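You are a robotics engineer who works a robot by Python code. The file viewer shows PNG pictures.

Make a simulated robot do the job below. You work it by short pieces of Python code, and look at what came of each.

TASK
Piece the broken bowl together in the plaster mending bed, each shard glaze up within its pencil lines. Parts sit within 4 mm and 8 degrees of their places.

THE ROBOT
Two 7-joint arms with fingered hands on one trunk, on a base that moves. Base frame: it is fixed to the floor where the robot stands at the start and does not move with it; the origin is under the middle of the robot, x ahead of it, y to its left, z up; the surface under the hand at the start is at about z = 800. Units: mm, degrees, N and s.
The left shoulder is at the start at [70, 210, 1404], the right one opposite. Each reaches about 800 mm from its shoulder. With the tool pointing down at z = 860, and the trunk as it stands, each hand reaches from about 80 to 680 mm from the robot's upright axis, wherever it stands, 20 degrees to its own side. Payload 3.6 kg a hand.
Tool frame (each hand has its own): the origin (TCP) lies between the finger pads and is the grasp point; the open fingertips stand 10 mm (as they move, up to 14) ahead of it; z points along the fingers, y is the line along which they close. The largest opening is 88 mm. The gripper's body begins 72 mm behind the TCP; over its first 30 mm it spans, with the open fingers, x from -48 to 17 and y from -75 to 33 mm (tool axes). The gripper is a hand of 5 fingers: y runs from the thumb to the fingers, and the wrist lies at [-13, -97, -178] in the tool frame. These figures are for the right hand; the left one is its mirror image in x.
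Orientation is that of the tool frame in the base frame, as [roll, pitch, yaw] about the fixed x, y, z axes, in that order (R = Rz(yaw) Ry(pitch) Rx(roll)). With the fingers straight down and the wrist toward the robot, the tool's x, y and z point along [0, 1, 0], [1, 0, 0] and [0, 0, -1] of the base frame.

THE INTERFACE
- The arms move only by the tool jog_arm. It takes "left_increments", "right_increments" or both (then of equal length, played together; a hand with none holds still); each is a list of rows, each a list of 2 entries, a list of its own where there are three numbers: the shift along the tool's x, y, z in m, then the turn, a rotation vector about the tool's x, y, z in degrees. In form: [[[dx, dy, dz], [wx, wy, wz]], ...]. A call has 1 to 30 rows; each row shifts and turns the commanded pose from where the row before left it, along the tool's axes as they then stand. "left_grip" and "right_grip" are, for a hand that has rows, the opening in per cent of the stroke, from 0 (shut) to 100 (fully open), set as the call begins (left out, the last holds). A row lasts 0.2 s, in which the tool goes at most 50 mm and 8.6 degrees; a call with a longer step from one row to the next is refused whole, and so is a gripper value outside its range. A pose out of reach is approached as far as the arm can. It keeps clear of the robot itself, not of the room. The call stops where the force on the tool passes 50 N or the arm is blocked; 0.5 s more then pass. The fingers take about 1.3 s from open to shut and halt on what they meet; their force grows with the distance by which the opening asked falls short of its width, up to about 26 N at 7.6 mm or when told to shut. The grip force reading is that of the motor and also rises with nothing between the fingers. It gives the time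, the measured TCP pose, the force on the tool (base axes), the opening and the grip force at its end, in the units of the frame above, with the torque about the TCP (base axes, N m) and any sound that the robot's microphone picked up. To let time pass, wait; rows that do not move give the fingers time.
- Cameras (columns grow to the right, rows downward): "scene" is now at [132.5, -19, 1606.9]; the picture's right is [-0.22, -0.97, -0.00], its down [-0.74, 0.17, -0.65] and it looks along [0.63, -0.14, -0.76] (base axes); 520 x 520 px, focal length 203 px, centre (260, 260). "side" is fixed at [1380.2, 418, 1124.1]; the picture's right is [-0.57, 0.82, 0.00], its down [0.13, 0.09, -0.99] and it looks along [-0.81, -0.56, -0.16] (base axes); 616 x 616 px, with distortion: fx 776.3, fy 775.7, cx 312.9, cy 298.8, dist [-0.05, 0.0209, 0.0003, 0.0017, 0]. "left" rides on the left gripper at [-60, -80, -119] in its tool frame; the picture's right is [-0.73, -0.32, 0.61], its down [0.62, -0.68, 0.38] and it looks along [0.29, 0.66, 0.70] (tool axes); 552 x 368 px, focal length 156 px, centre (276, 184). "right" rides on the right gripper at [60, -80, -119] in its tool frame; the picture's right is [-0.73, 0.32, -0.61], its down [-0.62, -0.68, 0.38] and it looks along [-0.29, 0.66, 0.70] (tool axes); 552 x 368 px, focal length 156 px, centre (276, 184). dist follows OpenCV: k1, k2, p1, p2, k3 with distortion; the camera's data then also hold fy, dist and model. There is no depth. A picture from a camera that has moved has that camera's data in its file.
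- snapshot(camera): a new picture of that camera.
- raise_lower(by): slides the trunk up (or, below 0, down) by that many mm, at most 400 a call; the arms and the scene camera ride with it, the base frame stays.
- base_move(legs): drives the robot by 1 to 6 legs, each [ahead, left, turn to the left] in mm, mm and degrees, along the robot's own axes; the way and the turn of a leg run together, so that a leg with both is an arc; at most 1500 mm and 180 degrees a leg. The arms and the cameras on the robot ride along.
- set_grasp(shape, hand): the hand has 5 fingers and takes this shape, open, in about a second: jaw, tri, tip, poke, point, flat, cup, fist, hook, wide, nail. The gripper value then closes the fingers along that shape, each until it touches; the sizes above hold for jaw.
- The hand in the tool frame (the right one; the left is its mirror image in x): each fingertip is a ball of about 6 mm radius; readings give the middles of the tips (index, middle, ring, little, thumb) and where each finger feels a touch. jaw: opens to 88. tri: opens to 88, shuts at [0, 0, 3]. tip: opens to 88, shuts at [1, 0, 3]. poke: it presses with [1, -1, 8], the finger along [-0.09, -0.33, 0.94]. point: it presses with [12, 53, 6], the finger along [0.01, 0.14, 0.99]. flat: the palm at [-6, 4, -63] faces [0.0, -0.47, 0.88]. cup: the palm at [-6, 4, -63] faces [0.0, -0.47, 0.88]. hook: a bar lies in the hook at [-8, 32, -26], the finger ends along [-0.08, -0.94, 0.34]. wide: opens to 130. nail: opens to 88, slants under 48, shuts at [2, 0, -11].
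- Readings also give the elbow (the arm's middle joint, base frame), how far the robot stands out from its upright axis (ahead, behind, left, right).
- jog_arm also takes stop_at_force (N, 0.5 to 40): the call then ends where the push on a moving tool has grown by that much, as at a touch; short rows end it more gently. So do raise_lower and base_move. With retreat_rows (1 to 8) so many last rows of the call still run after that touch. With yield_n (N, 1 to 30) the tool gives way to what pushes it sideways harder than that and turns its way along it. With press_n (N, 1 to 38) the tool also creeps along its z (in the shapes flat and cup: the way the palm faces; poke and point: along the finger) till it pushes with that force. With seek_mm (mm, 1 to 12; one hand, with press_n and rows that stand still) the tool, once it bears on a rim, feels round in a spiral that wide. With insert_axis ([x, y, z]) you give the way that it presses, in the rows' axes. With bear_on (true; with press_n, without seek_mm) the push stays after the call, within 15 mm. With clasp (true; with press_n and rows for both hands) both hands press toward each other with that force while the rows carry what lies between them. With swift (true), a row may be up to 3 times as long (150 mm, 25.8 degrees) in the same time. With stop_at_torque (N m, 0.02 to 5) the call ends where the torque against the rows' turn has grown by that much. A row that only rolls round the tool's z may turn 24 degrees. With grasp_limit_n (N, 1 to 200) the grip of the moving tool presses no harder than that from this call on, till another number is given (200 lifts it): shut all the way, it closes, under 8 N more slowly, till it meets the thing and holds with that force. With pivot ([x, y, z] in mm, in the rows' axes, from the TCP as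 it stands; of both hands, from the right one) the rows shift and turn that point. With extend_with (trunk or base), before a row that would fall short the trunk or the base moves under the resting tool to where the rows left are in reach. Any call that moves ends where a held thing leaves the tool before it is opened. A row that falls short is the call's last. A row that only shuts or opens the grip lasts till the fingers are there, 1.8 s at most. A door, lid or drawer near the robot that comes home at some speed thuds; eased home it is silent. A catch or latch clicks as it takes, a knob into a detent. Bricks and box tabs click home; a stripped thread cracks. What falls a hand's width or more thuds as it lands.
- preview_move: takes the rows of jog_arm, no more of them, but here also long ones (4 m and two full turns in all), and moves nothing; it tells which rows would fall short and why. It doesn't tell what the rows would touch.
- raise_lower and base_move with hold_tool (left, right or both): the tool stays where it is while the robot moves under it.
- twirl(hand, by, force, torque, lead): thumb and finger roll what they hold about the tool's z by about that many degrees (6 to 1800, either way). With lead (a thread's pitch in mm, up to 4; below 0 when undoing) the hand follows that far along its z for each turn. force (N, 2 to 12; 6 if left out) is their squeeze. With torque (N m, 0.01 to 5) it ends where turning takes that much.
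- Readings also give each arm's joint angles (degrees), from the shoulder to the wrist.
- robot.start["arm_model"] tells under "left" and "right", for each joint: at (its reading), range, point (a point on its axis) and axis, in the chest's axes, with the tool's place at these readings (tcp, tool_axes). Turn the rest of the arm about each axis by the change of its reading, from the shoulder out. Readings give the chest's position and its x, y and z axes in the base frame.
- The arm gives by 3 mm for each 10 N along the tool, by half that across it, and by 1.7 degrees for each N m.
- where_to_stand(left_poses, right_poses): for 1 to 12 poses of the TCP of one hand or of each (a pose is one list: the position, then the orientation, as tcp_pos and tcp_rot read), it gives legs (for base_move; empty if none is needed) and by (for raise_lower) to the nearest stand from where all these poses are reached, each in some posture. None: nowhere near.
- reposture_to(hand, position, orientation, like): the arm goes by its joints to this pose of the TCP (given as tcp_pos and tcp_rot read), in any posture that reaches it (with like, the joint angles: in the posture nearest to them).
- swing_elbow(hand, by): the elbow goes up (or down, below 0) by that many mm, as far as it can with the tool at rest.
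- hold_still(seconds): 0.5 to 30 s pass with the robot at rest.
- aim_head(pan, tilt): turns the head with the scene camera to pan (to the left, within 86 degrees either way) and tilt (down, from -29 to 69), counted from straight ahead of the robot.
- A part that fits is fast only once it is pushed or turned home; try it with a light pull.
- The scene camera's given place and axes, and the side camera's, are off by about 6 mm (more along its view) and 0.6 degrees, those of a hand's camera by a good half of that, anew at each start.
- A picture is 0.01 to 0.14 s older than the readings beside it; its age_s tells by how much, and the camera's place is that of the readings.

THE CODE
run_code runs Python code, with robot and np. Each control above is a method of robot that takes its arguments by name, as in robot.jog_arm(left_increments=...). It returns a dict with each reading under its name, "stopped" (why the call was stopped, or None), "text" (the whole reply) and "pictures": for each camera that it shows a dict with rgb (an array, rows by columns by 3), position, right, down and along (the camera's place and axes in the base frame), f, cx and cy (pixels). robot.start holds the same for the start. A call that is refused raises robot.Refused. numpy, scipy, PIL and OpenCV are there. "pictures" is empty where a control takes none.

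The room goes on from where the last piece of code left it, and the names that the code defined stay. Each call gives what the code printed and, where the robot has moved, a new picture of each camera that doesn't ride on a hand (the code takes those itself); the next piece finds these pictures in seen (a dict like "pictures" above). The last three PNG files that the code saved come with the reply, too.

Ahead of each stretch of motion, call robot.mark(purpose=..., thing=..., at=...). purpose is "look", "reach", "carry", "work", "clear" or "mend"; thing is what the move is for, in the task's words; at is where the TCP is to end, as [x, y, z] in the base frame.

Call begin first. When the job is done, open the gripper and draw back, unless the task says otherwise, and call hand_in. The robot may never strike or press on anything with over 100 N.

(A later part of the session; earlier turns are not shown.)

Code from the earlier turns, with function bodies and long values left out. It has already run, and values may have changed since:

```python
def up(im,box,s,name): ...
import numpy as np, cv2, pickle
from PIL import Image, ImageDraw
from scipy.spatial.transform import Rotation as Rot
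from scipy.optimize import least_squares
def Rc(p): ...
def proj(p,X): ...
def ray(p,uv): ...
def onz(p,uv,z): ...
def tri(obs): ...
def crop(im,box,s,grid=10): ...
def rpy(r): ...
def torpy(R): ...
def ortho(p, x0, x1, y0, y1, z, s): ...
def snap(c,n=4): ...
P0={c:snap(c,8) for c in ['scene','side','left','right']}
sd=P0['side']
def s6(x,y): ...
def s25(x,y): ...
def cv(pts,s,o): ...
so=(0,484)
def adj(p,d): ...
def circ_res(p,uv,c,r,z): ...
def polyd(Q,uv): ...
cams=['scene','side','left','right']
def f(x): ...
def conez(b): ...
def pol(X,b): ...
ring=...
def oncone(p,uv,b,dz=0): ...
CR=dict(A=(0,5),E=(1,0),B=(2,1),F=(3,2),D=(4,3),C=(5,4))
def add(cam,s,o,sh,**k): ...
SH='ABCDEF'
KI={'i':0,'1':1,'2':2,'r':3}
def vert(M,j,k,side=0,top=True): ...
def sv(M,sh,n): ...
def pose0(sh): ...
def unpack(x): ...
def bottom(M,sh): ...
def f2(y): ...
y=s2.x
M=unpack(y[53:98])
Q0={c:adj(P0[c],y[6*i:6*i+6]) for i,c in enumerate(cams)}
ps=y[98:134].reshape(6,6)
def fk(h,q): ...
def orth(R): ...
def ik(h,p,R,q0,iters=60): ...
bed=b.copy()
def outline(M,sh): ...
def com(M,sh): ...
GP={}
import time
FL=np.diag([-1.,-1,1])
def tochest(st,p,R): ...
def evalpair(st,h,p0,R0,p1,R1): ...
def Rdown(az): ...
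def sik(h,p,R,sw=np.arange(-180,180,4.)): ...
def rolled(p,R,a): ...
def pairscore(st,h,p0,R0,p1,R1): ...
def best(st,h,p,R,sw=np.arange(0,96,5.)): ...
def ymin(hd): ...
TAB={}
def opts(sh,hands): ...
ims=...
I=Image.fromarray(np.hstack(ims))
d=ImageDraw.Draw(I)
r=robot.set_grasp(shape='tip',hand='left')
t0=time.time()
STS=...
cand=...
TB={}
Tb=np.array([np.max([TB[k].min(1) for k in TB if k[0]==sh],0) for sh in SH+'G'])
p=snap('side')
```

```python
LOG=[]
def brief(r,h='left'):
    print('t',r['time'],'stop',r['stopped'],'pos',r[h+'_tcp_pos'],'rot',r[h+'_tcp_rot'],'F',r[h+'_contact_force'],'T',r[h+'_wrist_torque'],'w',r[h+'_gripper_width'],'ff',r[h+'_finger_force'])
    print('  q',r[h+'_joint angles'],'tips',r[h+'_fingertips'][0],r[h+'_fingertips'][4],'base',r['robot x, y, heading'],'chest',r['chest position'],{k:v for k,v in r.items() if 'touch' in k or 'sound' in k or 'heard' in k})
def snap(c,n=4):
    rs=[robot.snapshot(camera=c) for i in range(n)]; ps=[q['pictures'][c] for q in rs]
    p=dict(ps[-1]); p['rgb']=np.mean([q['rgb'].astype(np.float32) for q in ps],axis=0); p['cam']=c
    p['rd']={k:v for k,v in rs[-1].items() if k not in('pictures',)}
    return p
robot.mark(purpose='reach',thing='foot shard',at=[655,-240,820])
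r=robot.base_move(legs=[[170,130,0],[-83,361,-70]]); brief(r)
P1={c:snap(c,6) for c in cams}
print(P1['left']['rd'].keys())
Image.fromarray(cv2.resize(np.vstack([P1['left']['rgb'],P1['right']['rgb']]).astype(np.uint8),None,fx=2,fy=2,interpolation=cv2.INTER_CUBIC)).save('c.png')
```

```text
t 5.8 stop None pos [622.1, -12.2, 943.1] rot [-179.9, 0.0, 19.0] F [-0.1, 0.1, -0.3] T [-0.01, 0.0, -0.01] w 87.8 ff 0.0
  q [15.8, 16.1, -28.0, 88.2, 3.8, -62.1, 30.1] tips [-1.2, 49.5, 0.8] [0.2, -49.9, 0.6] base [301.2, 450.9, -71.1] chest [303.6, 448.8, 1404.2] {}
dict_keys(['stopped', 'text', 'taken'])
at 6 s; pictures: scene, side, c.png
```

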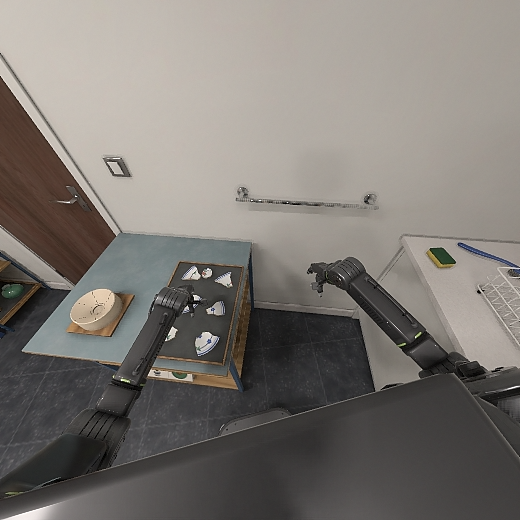

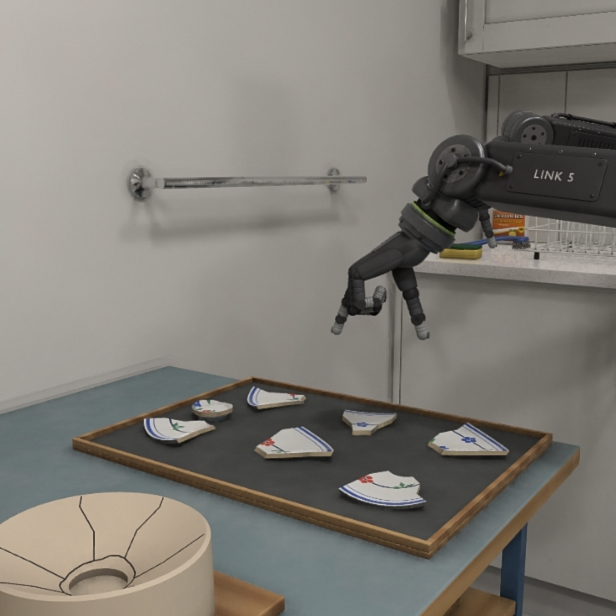

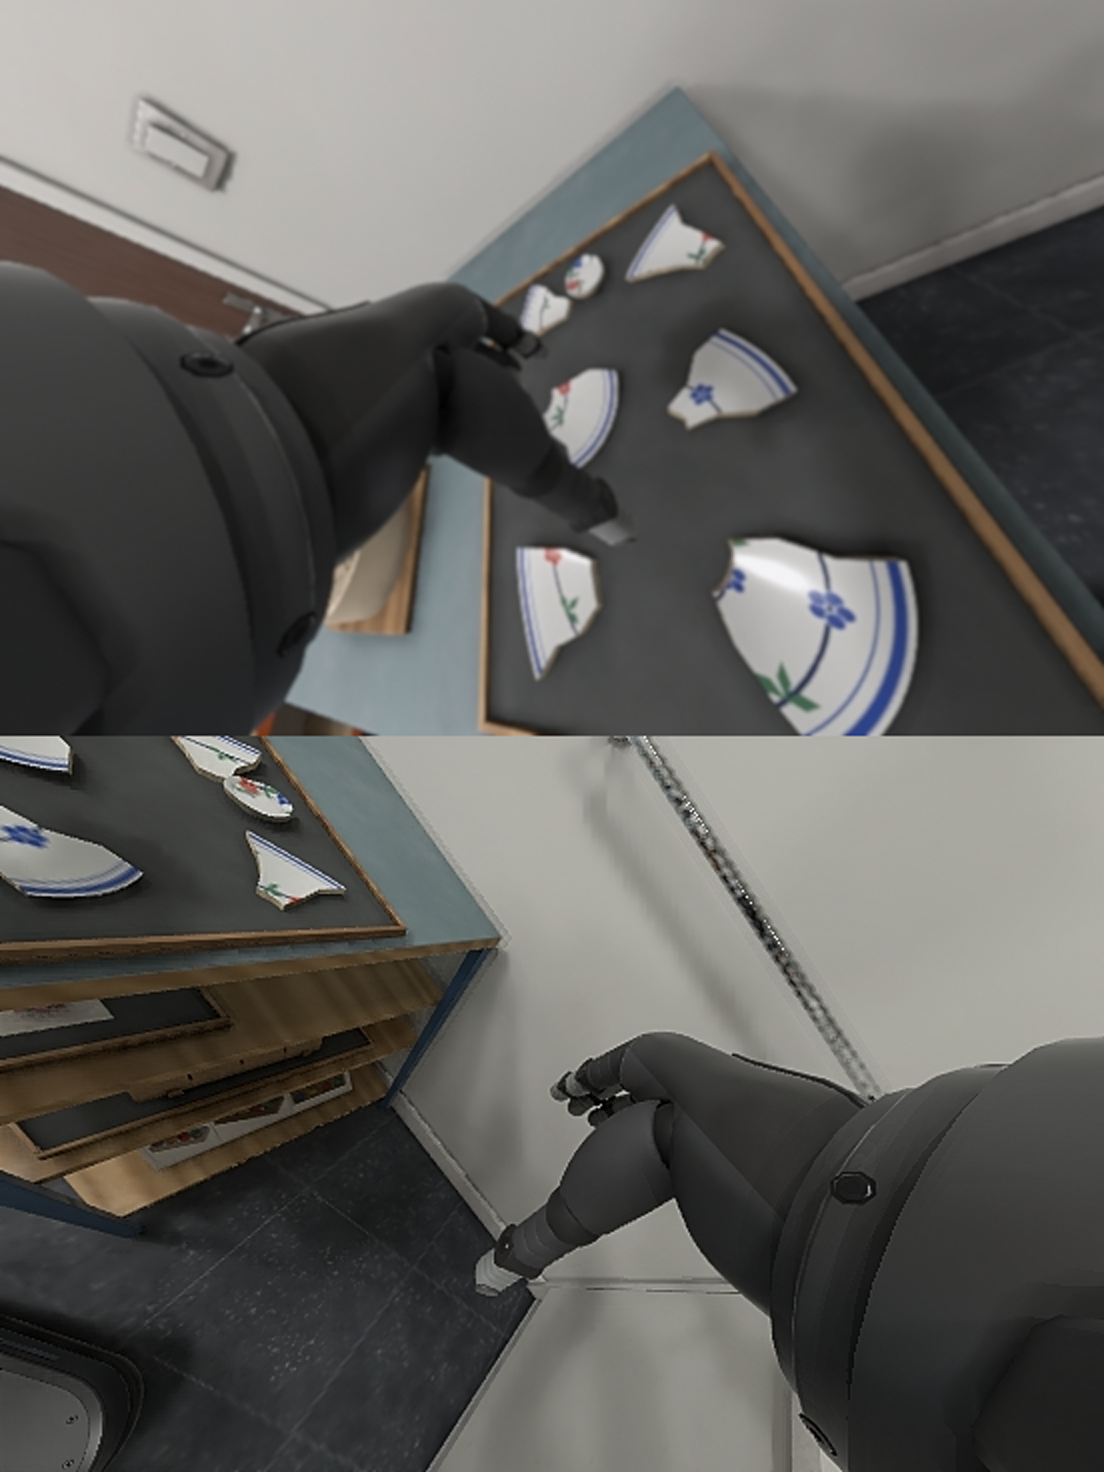

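```python
crop(P1['scene']['rgb'],(60,330,300,440),6,10).save('a.png')
crop(P1['side']['rgb'],(310,190,470,360),6,10).save('b.png')
Q1={c:adj(P1[c],y[6*i:6*i+6]) for i,c in enumerate(cams)}
print(tri([(Q0['scene'],(231.5,370)),(Q1['right'],(122/2,(1216-736)/2))]))
print(onz(Q1['scene'],[(241,391),(244,390)],0))
def toolR(r,h='left'): return rpy(r[h+'_tcp_rot'])
tips=np.array(r['left_fingertips']); W=np.array(r['left_tcp_pos'])+tips@toolR(r).T
print(proj(Q1['side'],W[[0,4]]),proj(P1['side'],W[[0,4]]),proj(Q1['left'],W[[0,4]]))
r1=r
```

```text
(array([465.24,  93.28, 200.62]), [array([-0.1,  0.2]), array([ 0.1, -0.3])])
[[484.74 119.67   0.  ]
 [465.65 111.75   0.  ]]
[[337.   330.13]
 [423.6  335.53]] [[340.55 328.82]
 [426.16 333.58]] [[266.56 177.72]
 [303.48 265.42]]
at 6 s; pictures: a.png, b.png
```

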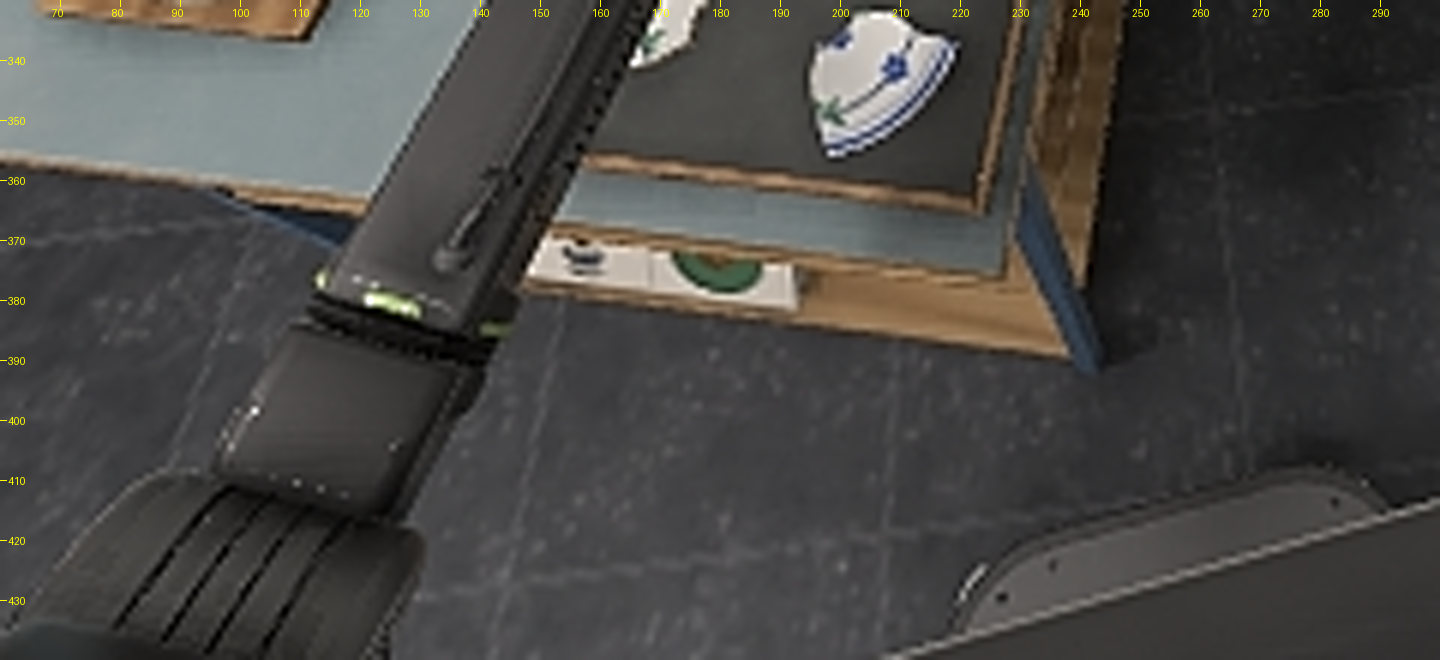

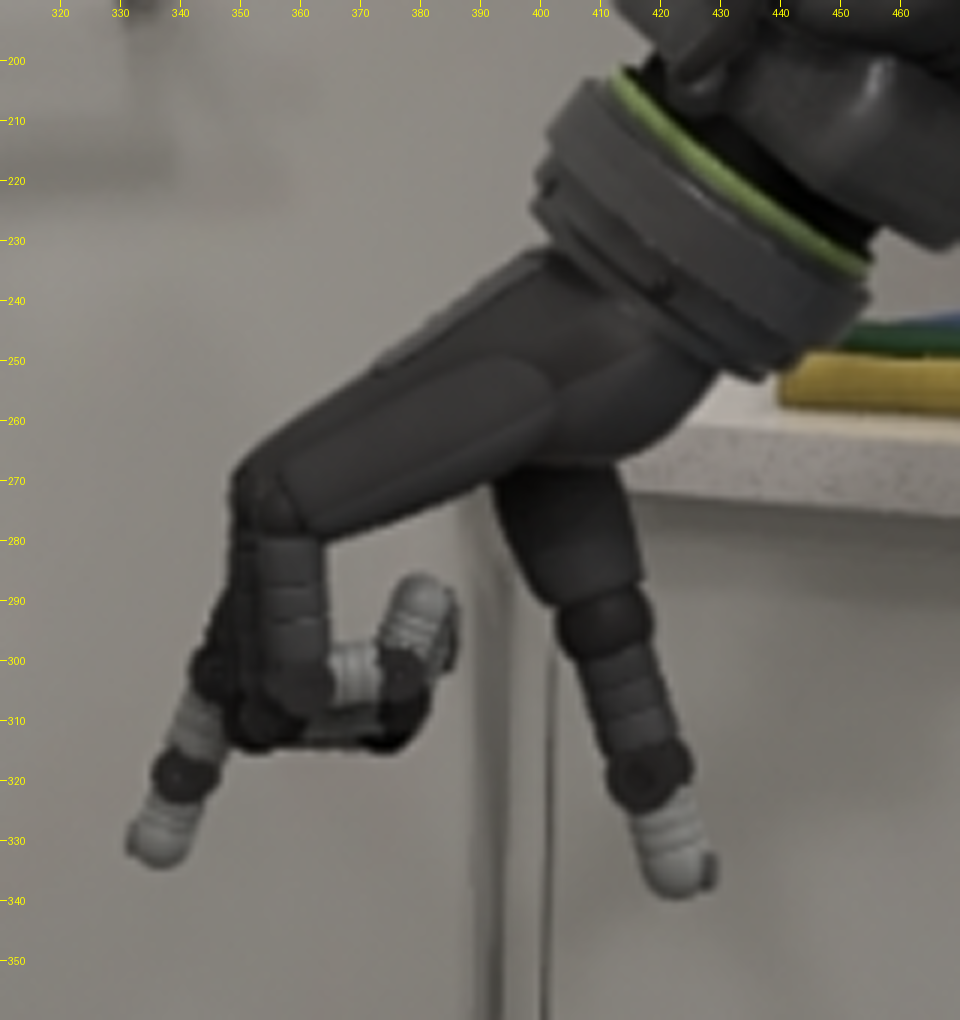

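```python
def twist(cur,tg):
    a=np.radians(cur[2]); d=np.array(tg[:2])-cur[:2]; d=np.array([[np.cos(a),np.sin(a)],[-np.sin(a),np.cos(a)]])@d
    w=np.radians(tg[2]-cur[2])
    if abs(w)<1e-4: return [float(d[0]),float(d[1]),0.]
    V=np.array([[np.sin(w),-(1-np.cos(w))],[1-np.cos(w),np.sin(w)]])/w; v=np.linalg.solve(V,d)
    return [float(v[0]),float(v[1]),float(np.degrees(w))]
leg=twist(np.array(r['robot x, y, heading']),(650,430,-139)); print(leg)
robot.mark(purpose='reach',thing='foot shard',at=[655,-240,820])
r=robot.base_move(legs=[leg]); brief(r)
r=robot.raise_lower(by=-45); brief(r)
r=robot.aim_head(pan=62,tilt=60); brief(r)
P2={c:snap(c,6) for c in cams}; r2=r
print(r['text'])
Image.fromarray(cv2.resize(np.vstack([P2['left']['rgb'],P2['right']['rgb']]).astype(np.uint8),None,fx=2,fy=2,interpolation=cv2.INTER_CUBIC)).save('c.png')
```

```text
[-74.68097761980682, 363.14310061554585, -67.90000000000002]
t 9.4 stop None pos [338.1, -35.0, 943.0] rot [-179.9, 0.0, -49.1] F [0.2, -0.4, -0.2] T [0.01, 0.01, 0.02] w 87.8 ff 0.0
  q [15.8, 16.1, -28.0, 88.2, 3.8, -62.1, 30.1] tips [-1.2, 49.5, 0.8] [0.2, -49.9, 0.6] base [651.0, 432.9, -139.1] chest [645.9, 431.6, 1403.0] {}
t 10.4 stop None pos [337.7, -36.7, 898.5] rot [-179.9, 0.0, -49.0] F [0.4, -0.5, 0.3] T [0.02, 0.0, -0.01] w 87.8 ff 0.2
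  q [15.8, 16.2, -28.1, 88.4, 3.8, -62.2, 30.1] tips [-1.2, 49.5, 0.8] [0.2, -49.9, 0.6] base [651.0, 433.0, -139.0] chest [645.7, 430.0, 1359.0] {}
t 12.3 stop None pos [337.8, -36.7, 898.0] rot [-179.9, 0.0, -49.0] F [-0.2, 0.5, -0.7] T [0.03, 0.01, -0.01] w 87.8 ff 0.1
  q [15.9, 16.1, -28.1, 88.2, 3.8, -62.1, 30.1] tips [-1.2, 49.5, 0.8] [0.2, -49.9, 0.6] base [651.0, 432.9, -139.0] chest [646.0, 430.1, 1359.2] {}
time: 12.3
left_tcp_pos: [337.8, -36.7, 898.0]
left_tcp_rot: [-179.9, 0.0, -49.0]
left_contact_force: [-0.2, 0.5, -0.7]
left_wrist_torque: [0.03, 0.01, -0.01]
left_gripper_width: 87.8
left_finger_force: 0.1
left_shape: tip
left_fingertips: [[-1.2, 49.5, 0.8], [8.2, -2.9, -38.5], [20.4, -5.6, -46.3], [29.3, -6.1, -51.5], [0.2, -49.9, 0.6]]
left_joint angles: [15.9, 16.1, -28.1, 88.2, 3.8, -62.1, 30.1]
left_elbow: [699.3, 104.6, 1080.0]
right_tcp_pos: [88.1, 333.7, 961.8]
right_tcp_rot: [179.9, -0.1, -49.0]
right_contact_force: [0.2, 0.5, -0.8]
right_wrist_torque: [-0.03, -0.03, 0.02]
right_gripper_width: 87.7
right_finger_force: 0.0
right_shape: jaw
right_fingertips: [[5.0, 48.7, 1.9], [-9.3, 50.4, 2.8], [-22.8, 49.6, 0.5], [-36.6, 47.7, -16.0], [0.9, -50.0, 0.5]]
right_joint angles: [3.3, 38.9, -13.6, 108.2, 24.6, -64.7, 24.2]
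right_elbow: [302.2, 657.5, 1119.9]
trunk travel left (down, up): [-895.0, 45.0]
robot x, y, heading: [651.0, 432.9, -139.0]
stands out: [598.0, 267.0, 353.0, 473.0]
chest position: [646.0, 430.1, 1359.2]
chest axes: [[-0.754, -0.6569, -0.0021], [0.6569, -0.754, 0.0006], [-0.0019, -0.0009, 1.0]]
head pan, tilt: [62.0, 59.9]
at 12 s; pictures: scene, side, c.png
```

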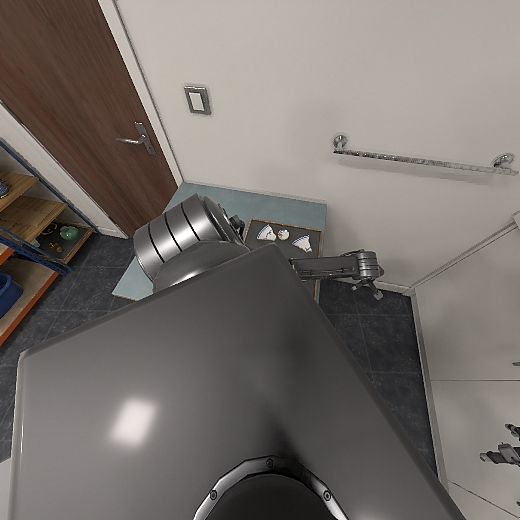

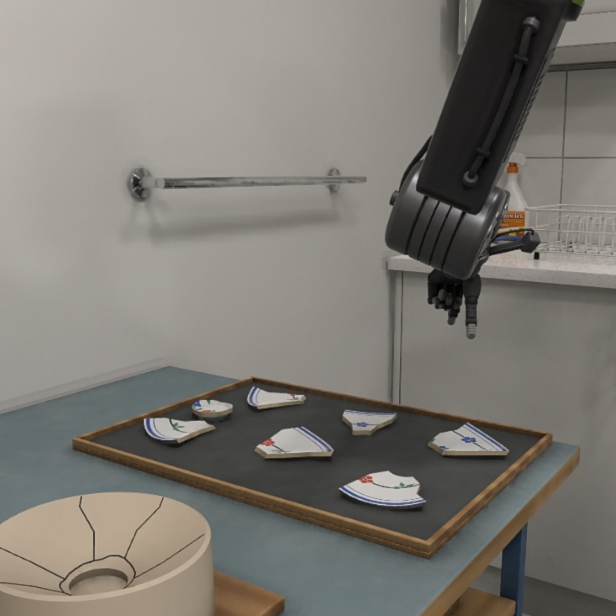

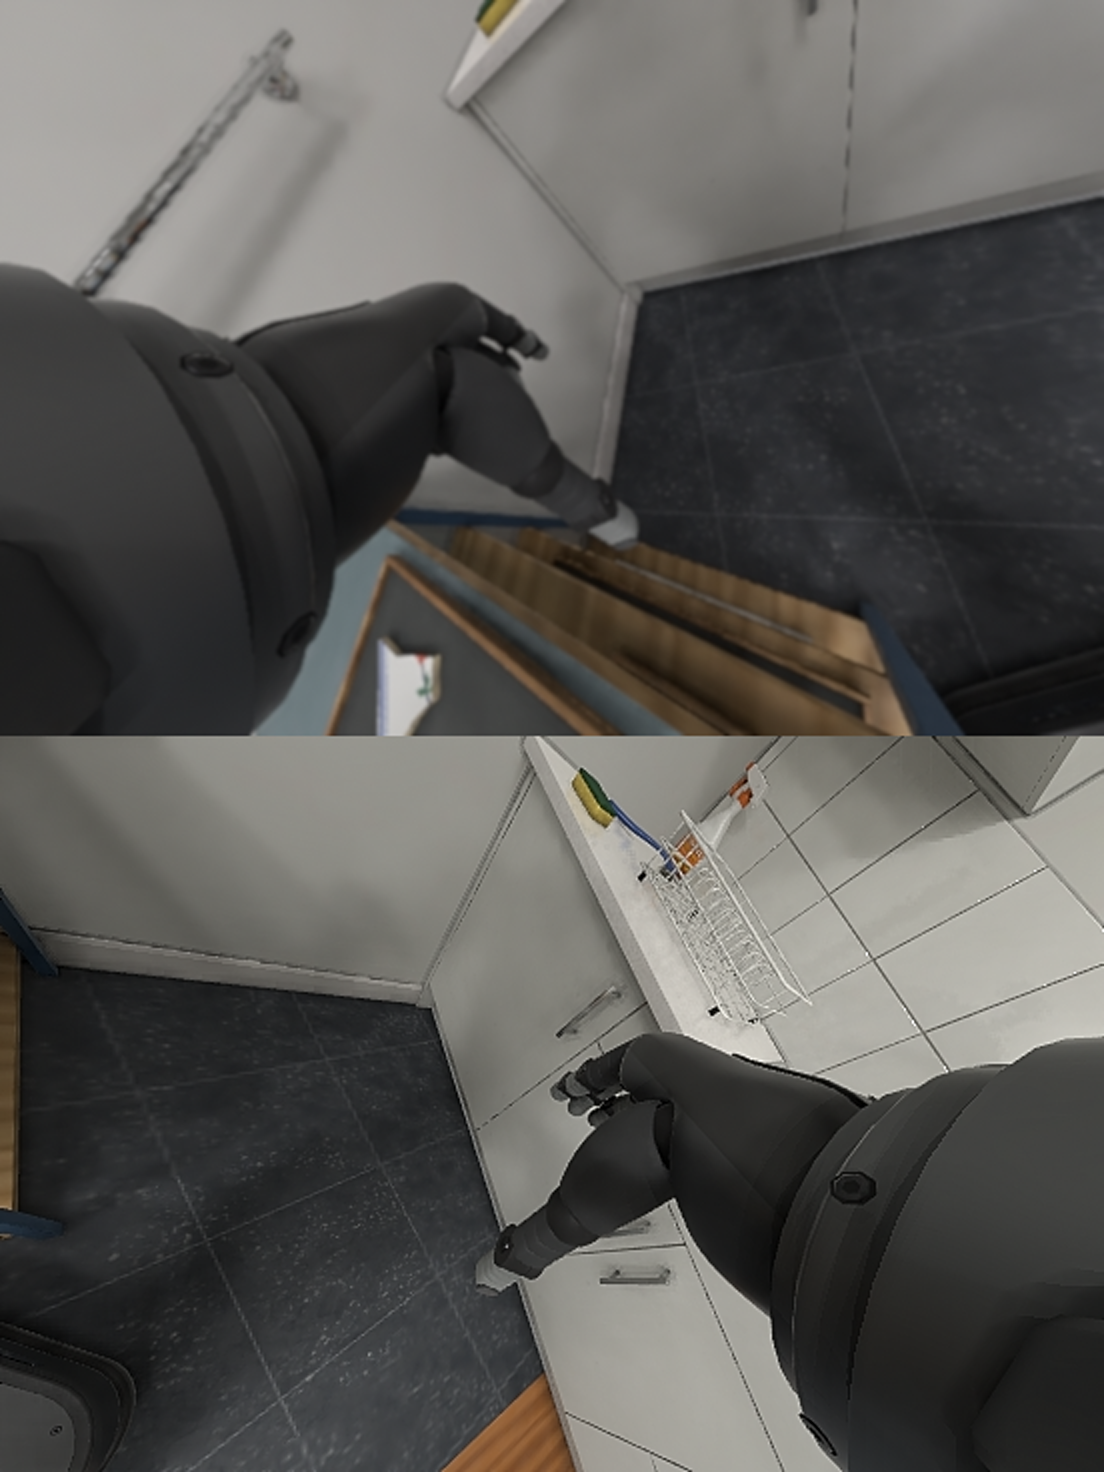

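```python
pickle.dump(dict(P0=P0,P1=P1,P2=P2,y=y,M=M,ps=ps,r1=r1,r2=r2),open('s1.pkl','wb'))
def poly2d(M,sh,n=12):
    thr,thl,rr_,rl_=outline(M,sh)
    pl=lambda r,t:np.c_[r*np.cos(np.radians(t)),r*np.sin(np.radians(t))]
    return np.vstack([pl(rr_,thr),pl(np.full(n,rr_[3]),np.linspace(thr[3],thl[3],n))[1:-1],pl(rl_[::-1],thl[::-1]),pl(np.linspace(rl_[0],rr_[0],n),np.linspace(thl[0],thr[0],n))[1:-1]])
def sample(p,X):
    uv=proj(p,X.reshape(-1,3)).reshape(X.shape[:-1]+(2,)).astype(np.float32)-.5
    return np.clip(cv2.remap(p['rgb'].astype(np.float32),uv[...,0],uv[...,1],cv2.INTER_CUBIC),0,255).astype(np.uint8)
def grid(half,s_):
    a=half-(np.arange(int(2*half*s_))+.5)/s_; Y,X=np.meshgrid(a,a); return X,Y
X,Y=grid(95,4); Zt=np.maximum(np.hypot(X,Y)-20,0)*M['k']+M['t']; G3=np.dstack([X,Y,Zt]); im=np.zeros(X.shape+(3,),np.uint8)
src=dict(A=Q0['side'],B=Q0['right'],C=Q0['right'],D=Q1['left'],E=Q0['right'],F=Q0['right']); src['D']=Q0['left']
for i,sh in enumerate(SH):
    t=sample(src[sh],G3@Rot.from_rotvec(ps[i,:3]).as_matrix().T+ps[i,3:]); pg=poly2d(M,sh)
    mk=np.zeros(X.shape,np.uint8); cv2.fillPoly(mk,[np.round(np.c_[(95-pg[:,1])*4,(95-pg[:,0])*4]).astype(np.int32)],1); im[mk>0]=t[mk>0]
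Image.fromarray(im).save('a.png')
X,Y=grid(45,4); Zt=np.maximum(np.hypot(X,Y)-20,0)*M['k']
ims=[sample(p,np.dstack([X+655,Y-240,Zt+818])) for p in (Q0['right'],Q1['right'],Q1['left'],Q0['side'],adj(P2['scene'],y[:6]),Q0['scene'])]
Image.fromarray(np.vstack([np.hstack(ims[:3]),np.hstack(ims[3:])])).save('b.png')
def stand(r): 
    c=r['chest position']; return (c[0],c[1],r['robot x, y, heading'][2],c[2])
st=stand(r)
for az in (-80,-95,-110,-120,80,100,120):
    print(az,[(int(best(st,'left',*rolled(np.array([655,-240,820.]),Rdown(az),l))[0]),int(best(st,'left',*rolled(np.array([1044,5,850.]),Rdown(az+105),l))[0])) for l in (-15,0,15)])
```

```text
-80 [(45, 4), (31, 0), (20, -9)]
-95 [(46, 10), (42, 5), (27, -2)]
-110 [(40, 13), (47, 9), (37, 7)]
-120 [(34, 12), (44, 14), (45, 6)]
80 [(-132, -9), (-125, 3), (-128, 10)]
100 [(-142, 0), (-124, 12), (-116, 16)]
120 [(-143, 11), (-115, 17), (-96, 16)]
at 12 s; pictures: a.png, b.png
```

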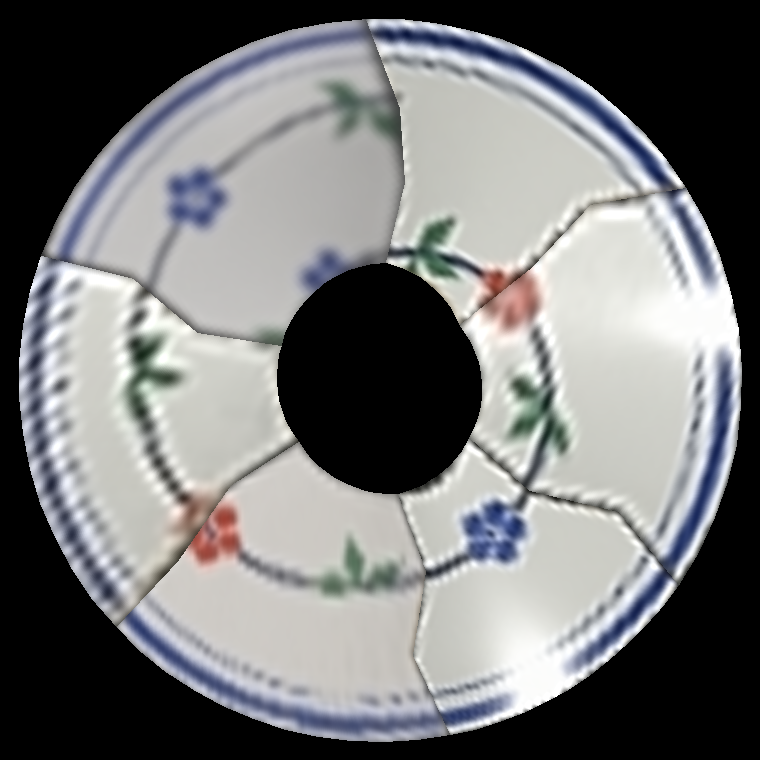

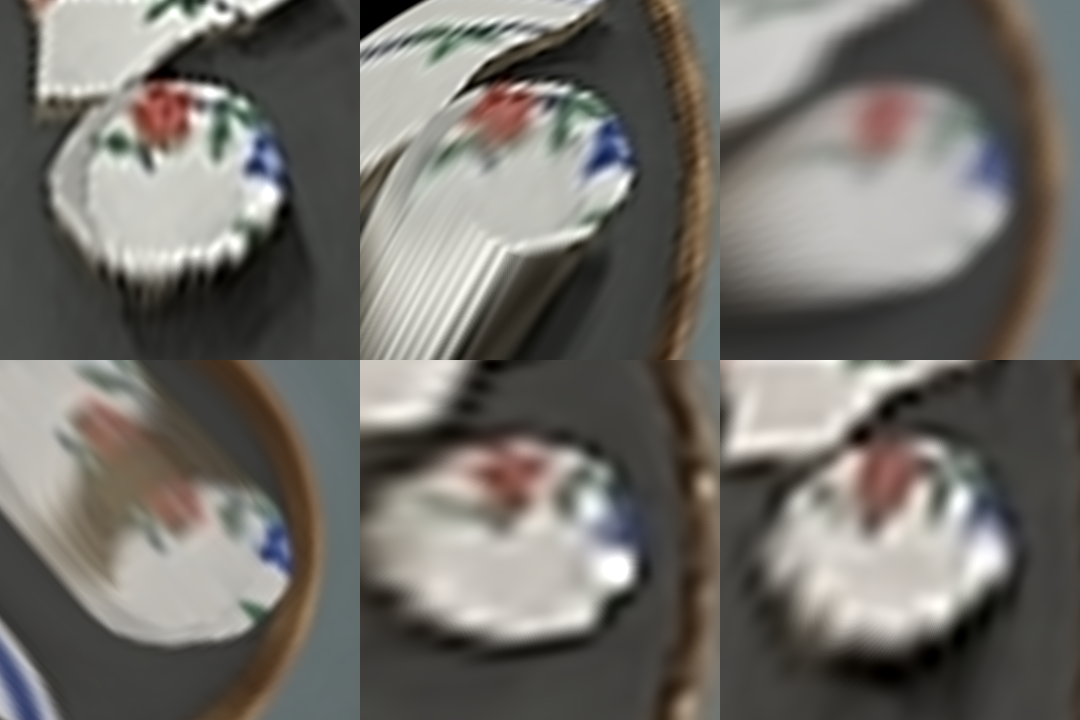

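```python
from scipy.interpolate import CubicSpline, PchipInterpolator
def pose(r,h='left'): return np.array(r[h+'_tcp_pos'],float),rpy(r[h+'_tcp_rot'])
def rows_of(p,R,poses):
    out=[]
    for p2,R2 in poses:
        out.append([(R.T@(p2-p)/1000).tolist(),Rot.from_matrix(R.T@R2).as_rotvec(degrees=True).tolist()]); p,R=p2,R2
    return out
def curve(p,R,way,R1,v=38,w=7,rv=None,ease=True,rspan=(0,1)):
    # smooth path through the points of way, turning to R1 on the way
    Pts=np.array([p]+list(way),float); sl=np.r_[0,np.cumsum(np.linalg.norm(np.diff(Pts,axis=0),axis=1)+1e-6)]; L_=sl[-1]
    sp=PchipInterpolator(sl/L_,Pts)
    if rv is None: rv=Rot.from_matrix(R1@R.T).as_rotvec()
    for n in range(1,200):
        t=np.arange(n+1)/n
        if ease and n>2: t=.55*t+.45*(3*t*t-2*t**3)
        X=sp(t); tr=np.clip((t-rspan[0])/(rspan[1]-rspan[0]),0,1)
        if np.linalg.norm(np.diff(X,axis=0),axis=1).max()<=v and np.degrees(np.linalg.norm(rv))*np.diff(tr).max()<=w: break
    return [(X[i],Rot.from_rotvec(rv*tr[i]).as_matrix()@R) for i in range(1,n+1)]
def jog(poses,prev=False,**k):
    global r
    rows=rows_of(*pose(r),poses)
    if prev: return robot.preview_move(left_increments=rows)['text']
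    r=robot.jog_arm(left_increments=rows,**k); brief(r)
    p,R=pose(r); print('  err',p-poses[-1][0],Rot.from_matrix(R@poses[-1][1].T).as_rotvec(degrees=True),'rows',len(rows)); return r
VIEWS=[]
def look(tag,cs=('left','side'),n=5):
    V={c:snap(c,n) for c in cs}; V['r']={k:v for k,v in r.items() if k!='pictures'}; V['tag']=tag; VIEWS.append(V); pickle.dump(V,open('v%03d.pkl'%(len(VIEWS)-1),'wb')); return V
RG=rolled(None,Rdown(-108),-10)[1]
pl=curve(*pose(r),[(655,-240,862)],RG)
print(len(pl),jog(pl,True))
```

```text
13 every row is in reach
left fingertips at the last pose, as now bent (base frame): [[640.0, -285.0, 861.0], [671.0, -240.0, 900.0], [686.0, -242.0, 905.0], [695.0, -245.0, 909.0], [672.0, -191.0, 862.0]]
at 12 s; pictures: scene, side
```

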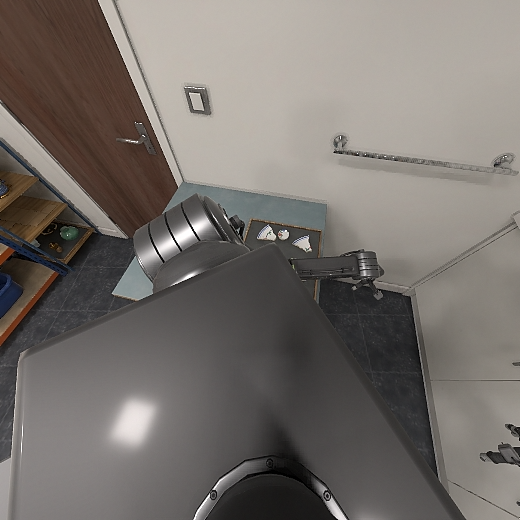

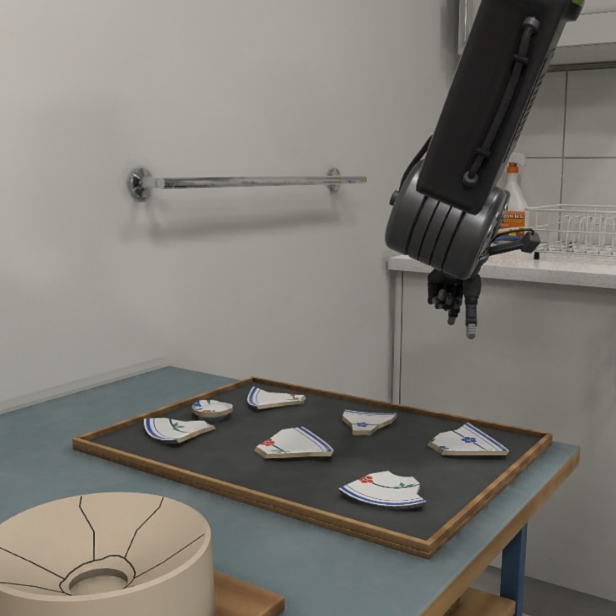

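```python
robot.mark(purpose='reach',thing='foot shard',at=[655,-240,862])
jog(pl,left_grip=80)
V=look('hoverG')
crop(V['left']['rgb'],(220,100,460,340),5,20).save('a.png')
crop(V['side']['rgb'],(150,320,290,450),7,10).save('b.png')
```

```text
t 16.2 stop None pos [657.4, -238.4, 861.5] rot [-179.9, 9.9, -17.8] F [0.5, 0.3, 0.6] T [0.01, 0.03, 0.03] w 70.9 ff 0.0
  q [-9.6, 45.2, 1.3, 77.3, 39.3, -34.9, 29.2] tips [-0.4, 41.1, 3.0] [0.0, -42.2, 2.6] base [651.0, 432.9, -139.0] chest [648.8, 429.7, 1359.7] {}
  err [ 2.4  1.6 -0.5] [ 0.06 -0.13  0.18] rows 13
at 16 s; pictures: scene, side, a.png, b.png
```

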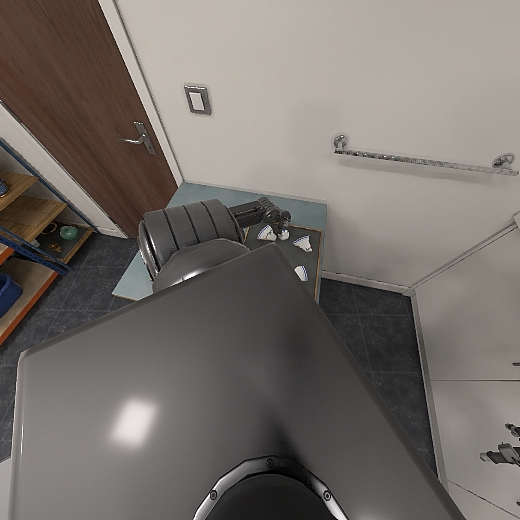

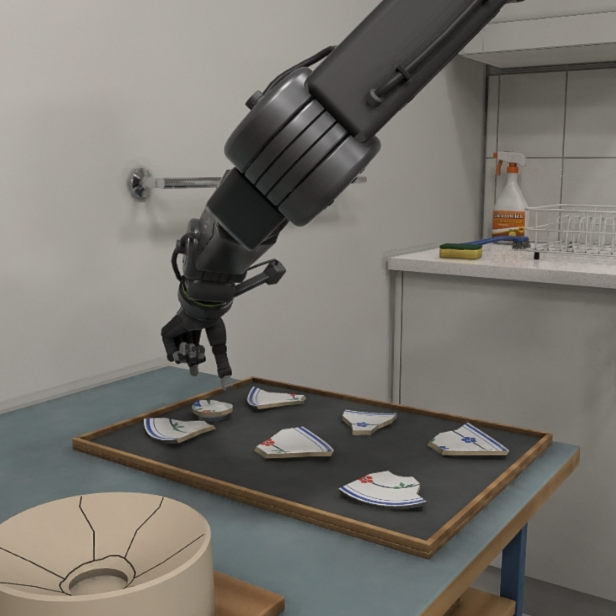

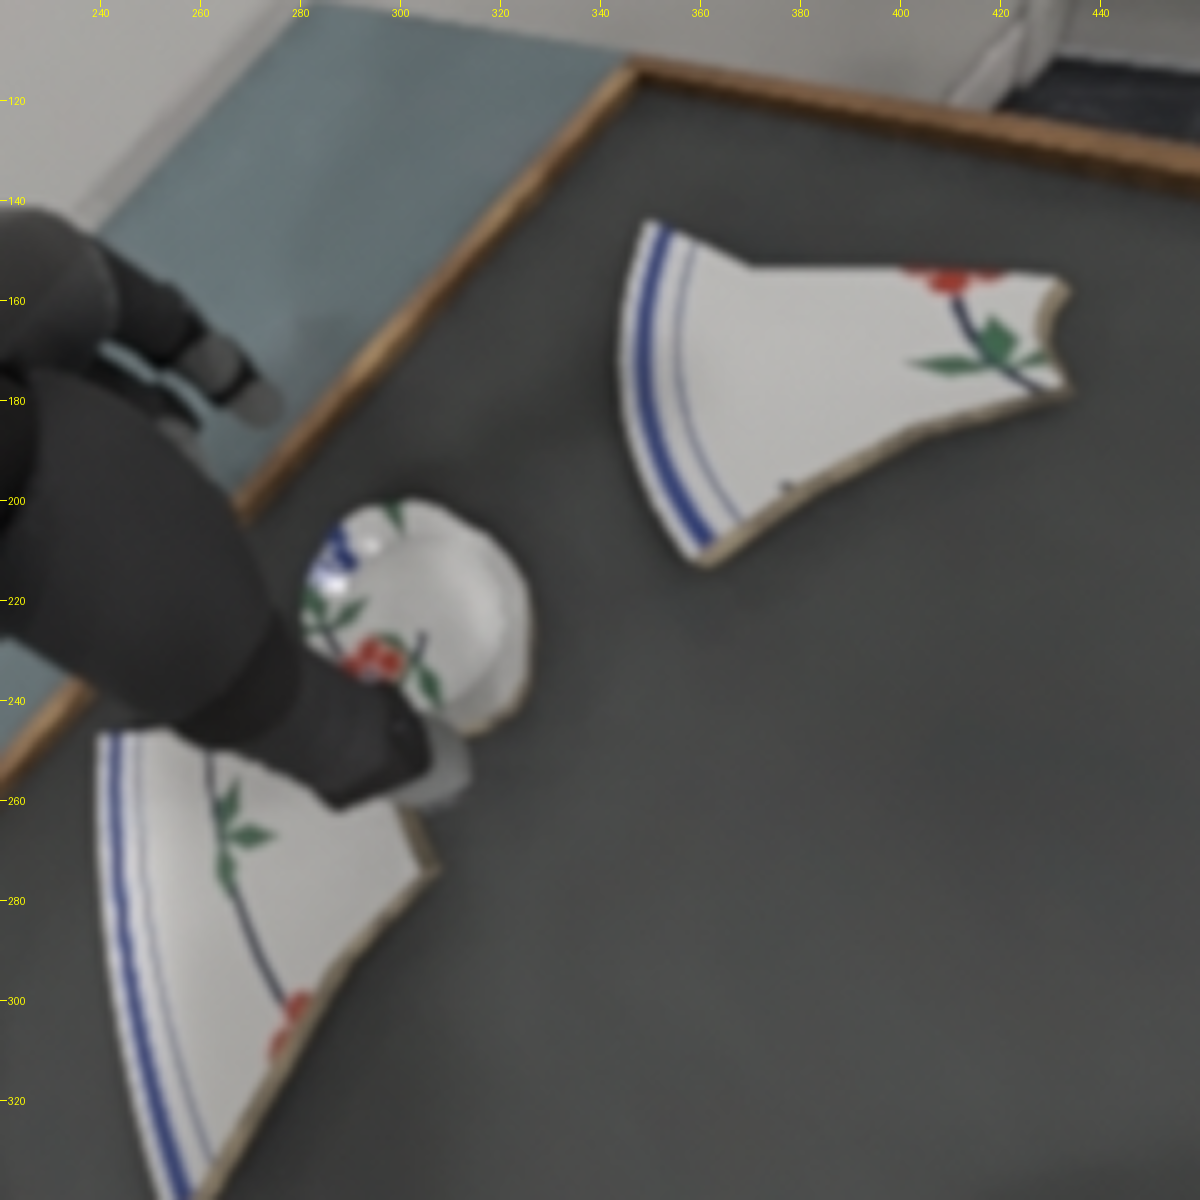

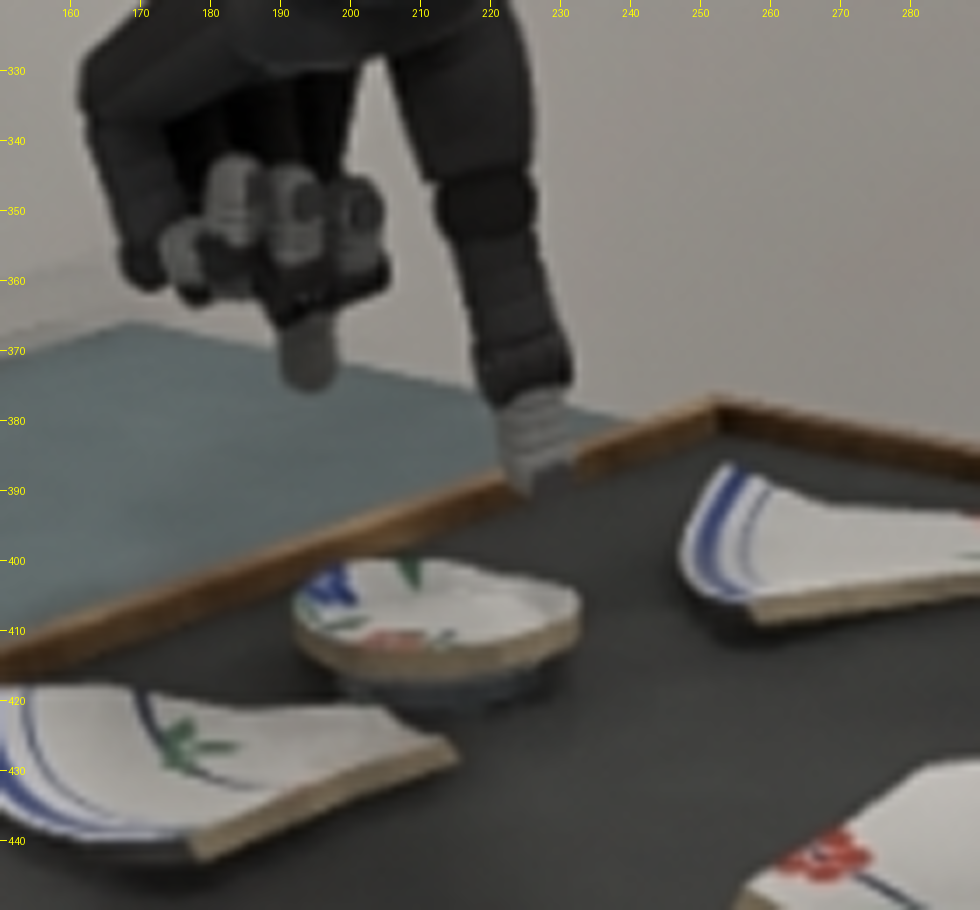

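```python
lib2=r'''
from scipy.ndimage import map_coordinates, gaussian_filter1d
KN=np.arange(0,360,10.)
def ringr(S,th): return np.interp(np.asarray(th)%360,np.r_[KN,360],np.r_[S['ring'],S['ring'][0]])
def kk(S): b=S['bed']; return (b[2]-b[6])/(b[4]-b[5])
def cpt(S,r,thd,top=True):
    th=np.radians(thd); r=np.asarray(r,float)
    return np.stack([r*np.cos(th),r*np.sin(th),(r-20)*kk(S)+(S['m'][1] if top else 0)],-1)
def crack(S,j):
    th=S['th'].reshape(6,4)[j]; return np.r_[ringr(S,th[0]),S['rk'].reshape(6,2)[j],S['m'][0]],th.copy()
def sides(S,sh):
    l,r_=CR[sh]; rl,tl=crack(S,l); rr,tr=crack(S,r_); tl+=360*(tl[0]<tr[0]); g=S['m'][2]
    tl-=np.degrees(g/2/rl); tr+=np.degrees(g/2/rr); rl[0]+=g/2; rr[0]+=g/2
    return rl,tl,rr,tr
def svert(S,sh,n):
    rl,tl,rr,tr=sides(S,sh); k=KI[n[1]]
    return cpt(S,*((rl[k],tl[k]) if n[0]=='L' else (rr[k],tr[k])),len(n)==2)
def lift(S,xy,top=True):
    r=np.hypot(xy[:,0],xy[:,1]); return np.c_[xy,(r-20)*kk(S)+(S['m'][1] if top else 0)]
def contour(S,sh,top=True):
    g=S['m'][2]
    if sh=='G':
        th=np.arange(0,360,5.); return cpt(S,ringr(S,th)-g/2,th,top)
    rl,tl,rr,tr=sides(S,sh); A=cpt(S,rr,tr)[:,:2]; B=cpt(S,rl,tl)[::-1,:2]; u=np.arange(6)[:,None]/6
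    seg=lambda V:np.vstack([V[i]+(V[i+1]-V[i])*u for i in range(3)])
    t1=np.linspace(tr[3],tl[3],25)[:-1]; t2=np.linspace(tl[0],tr[0],11)[:-1]
    return lift(S,np.vstack([seg(A),cpt(S,np.full(24,rr[3]),t1)[:,:2],seg(B),cpt(S,ringr(S,t2)+g/2,t2)[:,:2]]),top)
CORN=[0,6,12,18,42,48,54,60]
def xf(ps,X): return X@Rot.from_rotvec(ps[:3]).as_matrix().T+ps[3:]
def camS(S,p):
    d=S['c_'+p['cam']]
    if p.get('vid') in S: d=d+S[p['vid']]
    return adj(p,d)
def edges(S,p,sh,ps,rng=2.5,ch=2,minw=110,mind=9,skip=None):
    q=camS(S,p); U=proj(q,xf(ps,contour(S,sh))); n=len(U); T=np.roll(U,-1,0)-np.roll(U,1,0); T/=np.linalg.norm(T,axis=1)[:,None]+1e-9
    N=np.c_[T[:,1],-T[:,0]]; area=np.sum(U[:,0]*np.roll(U[:,1],-1)-U[:,1]*np.roll(U[:,0],-1)); N*=np.sign(area)
    im=p['rgb'][...,ch]; H,W=im.shape; s=np.arange(-rng-1.5,rng+1.51,.25); out=[]
    for i in range(n):
        if sh!='G' and i in CORN: continue
        if skip is not None and skip(i,U[i]): continue
        if not(5<U[i,0]<W-5 and 5<U[i,1]<H-5): continue
        pr=np.mean([map_coordinates(im,[U[i,1]+s*N[i,1]+o*T[i,1]-.5,U[i,0]+s*N[i,0]+o*T[i,0]-.5],order=1) for o in (-.7,0,.7)],0)
        g=-gaussian_filter1d(pr,2,order=1)*4; k=6+np.argmax(g[6:-6])
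        if k<=6 or k>=len(s)-7 or g[k]<mind or pr[max(k-6,0)]<minw: continue
        dk=.5*(g[k-1]-g[k+1])/(g[k-1]-2*g[k]+g[k+1]+1e-9)
        out.append((i,*(U[i]+(s[k]+dk*.25)*N[i]),*N[i]))
    return np.array(out).reshape(-1,5)
def eres(S,p,sh,ps,E,q=None,C=None):
    if q is None: q=camS(S,p)
    if C is None: C=contour(S,sh)
    U=proj(q,xf(ps,C[E[:,0].astype(int)])); return ((U-E[:,1:3])*E[:,3:5]).sum(1)
def solve(S,keys,fun,nfev=15,loss='soft_l1'):
    sz=np.cumsum([0]+[len(S[k]) for k in keys])
    def mk(x):
        T=dict(S)
        for i,k in enumerate(keys): T[k]=x[sz[i]:sz[i+1]]
        return T
    s=least_squares(lambda x:np.concatenate([np.ravel(a) for a in fun(mk(x))]),np.concatenate([S[k] for k in keys]),loss=loss,x_scale='jac',max_nfev=nfev)
    return mk(s.x.copy()),s
def draw(S,p,items,box=None,s=5,pts=(),pad=20):
    q=camS(S,p); Us=[proj(q,X) for X in items]
    if box is None:
        A=np.vstack(Us); H,W=p['rgb'].shape[:2]; box=(max(int(A[:,0].min())-pad,0),max(int(A[:,1].min())-pad,0),min(int(A[:,0].max())+pad,W),min(int(A[:,1].max())+pad,H))
    I=crop(p['rgb'],box,s,20); d=ImageDraw.Draw(I)
    for U in Us:
        for u in (U-box[:2])*s: d.ellipse([u[0]-1.2,u[1]-1.2,u[0]+1.2,u[1]+1.2],fill=(255,0,255))
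    for X in pts:
        u=(proj(q,X)[0]-box[:2])*s; rad=6*q['f']/((X-q['position'])@q['along'])*s; d.ellipse([u[0]-rad,u[1]-rad,u[0]+rad,u[1]+rad],outline=(0,255,0))
    return I
def tipsW(r,h='left'):
    return np.array(r[h+'_tcp_pos'])+np.array(r[h+'_fingertips'])[[0,4]]@rpy(r[h+'_tcp_rot']).T
def tile(ims,name):
    W=sum(i.width for i in ims); H=max(i.height for i in ims); o=Image.new('RGB',(W,H)); x=0
    for i in ims: o.paste(i,(x,0)); x+=i.width
    o.save(name)
'''
open('lib2.py','w').write(lib2); exec(lib2)
for c in cams: P0[c]['cam']=c
S={'c_'+c:y[6*i:6*i+6].copy() for i,c in enumerate(cams)}
S['bed']=bed.copy(); S['th']=M['th'].ravel().copy(); S['rk']=M['r'][:,1:3].ravel().copy(); S['m']=np.array([M['r'][0,3],M['t'],.5]); S['X']=y[32:53].copy(); S['ztr']=np.array([y[134]])
rp=pol(oncone(Q0['side'],cv(ring[:-2],7,so),bed),bed); rp=np.vstack([rp,[[26.3,71],[25.5,100],[25.5,35]]])
S['ring']=np.interp(KN,rp[:,1],rp[:,0],period=360)
for i,sh in enumerate(SH): S['p'+sh]=ps[i].copy()
S['pG']=np.array([0,0,np.radians(-104),654,-239,815.])
VG=VIEWS[0]
for nm,p in dict(v0l=P0['left'],v0r=P0['right'],v1l=P1['left'],v1r=P1['right'],vGl=VG['left']).items(): p['vid']=nm; S[nm]=np.zeros(6)
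tile([draw(S,VG['left'],[xf(S['p'+k],contour(S,k)) for k in 'FCG'],(220,100,460,340),4,tipsW(VG['r'])),draw(S,VG['side'],[xf(S['p'+k],contour(S,k)) for k in 'FCG'],(170,350,290,450),5,tipsW(VG['r']))],'a.png')
draw(S,P1['left'],[xf(S['p'+k],contour(S,k)) for k in SH+'G'],(230,80,480,368),4,tipsW(r1)).save('b.png')
```

```text
at 16 s; pictures: a.png, b.png
```

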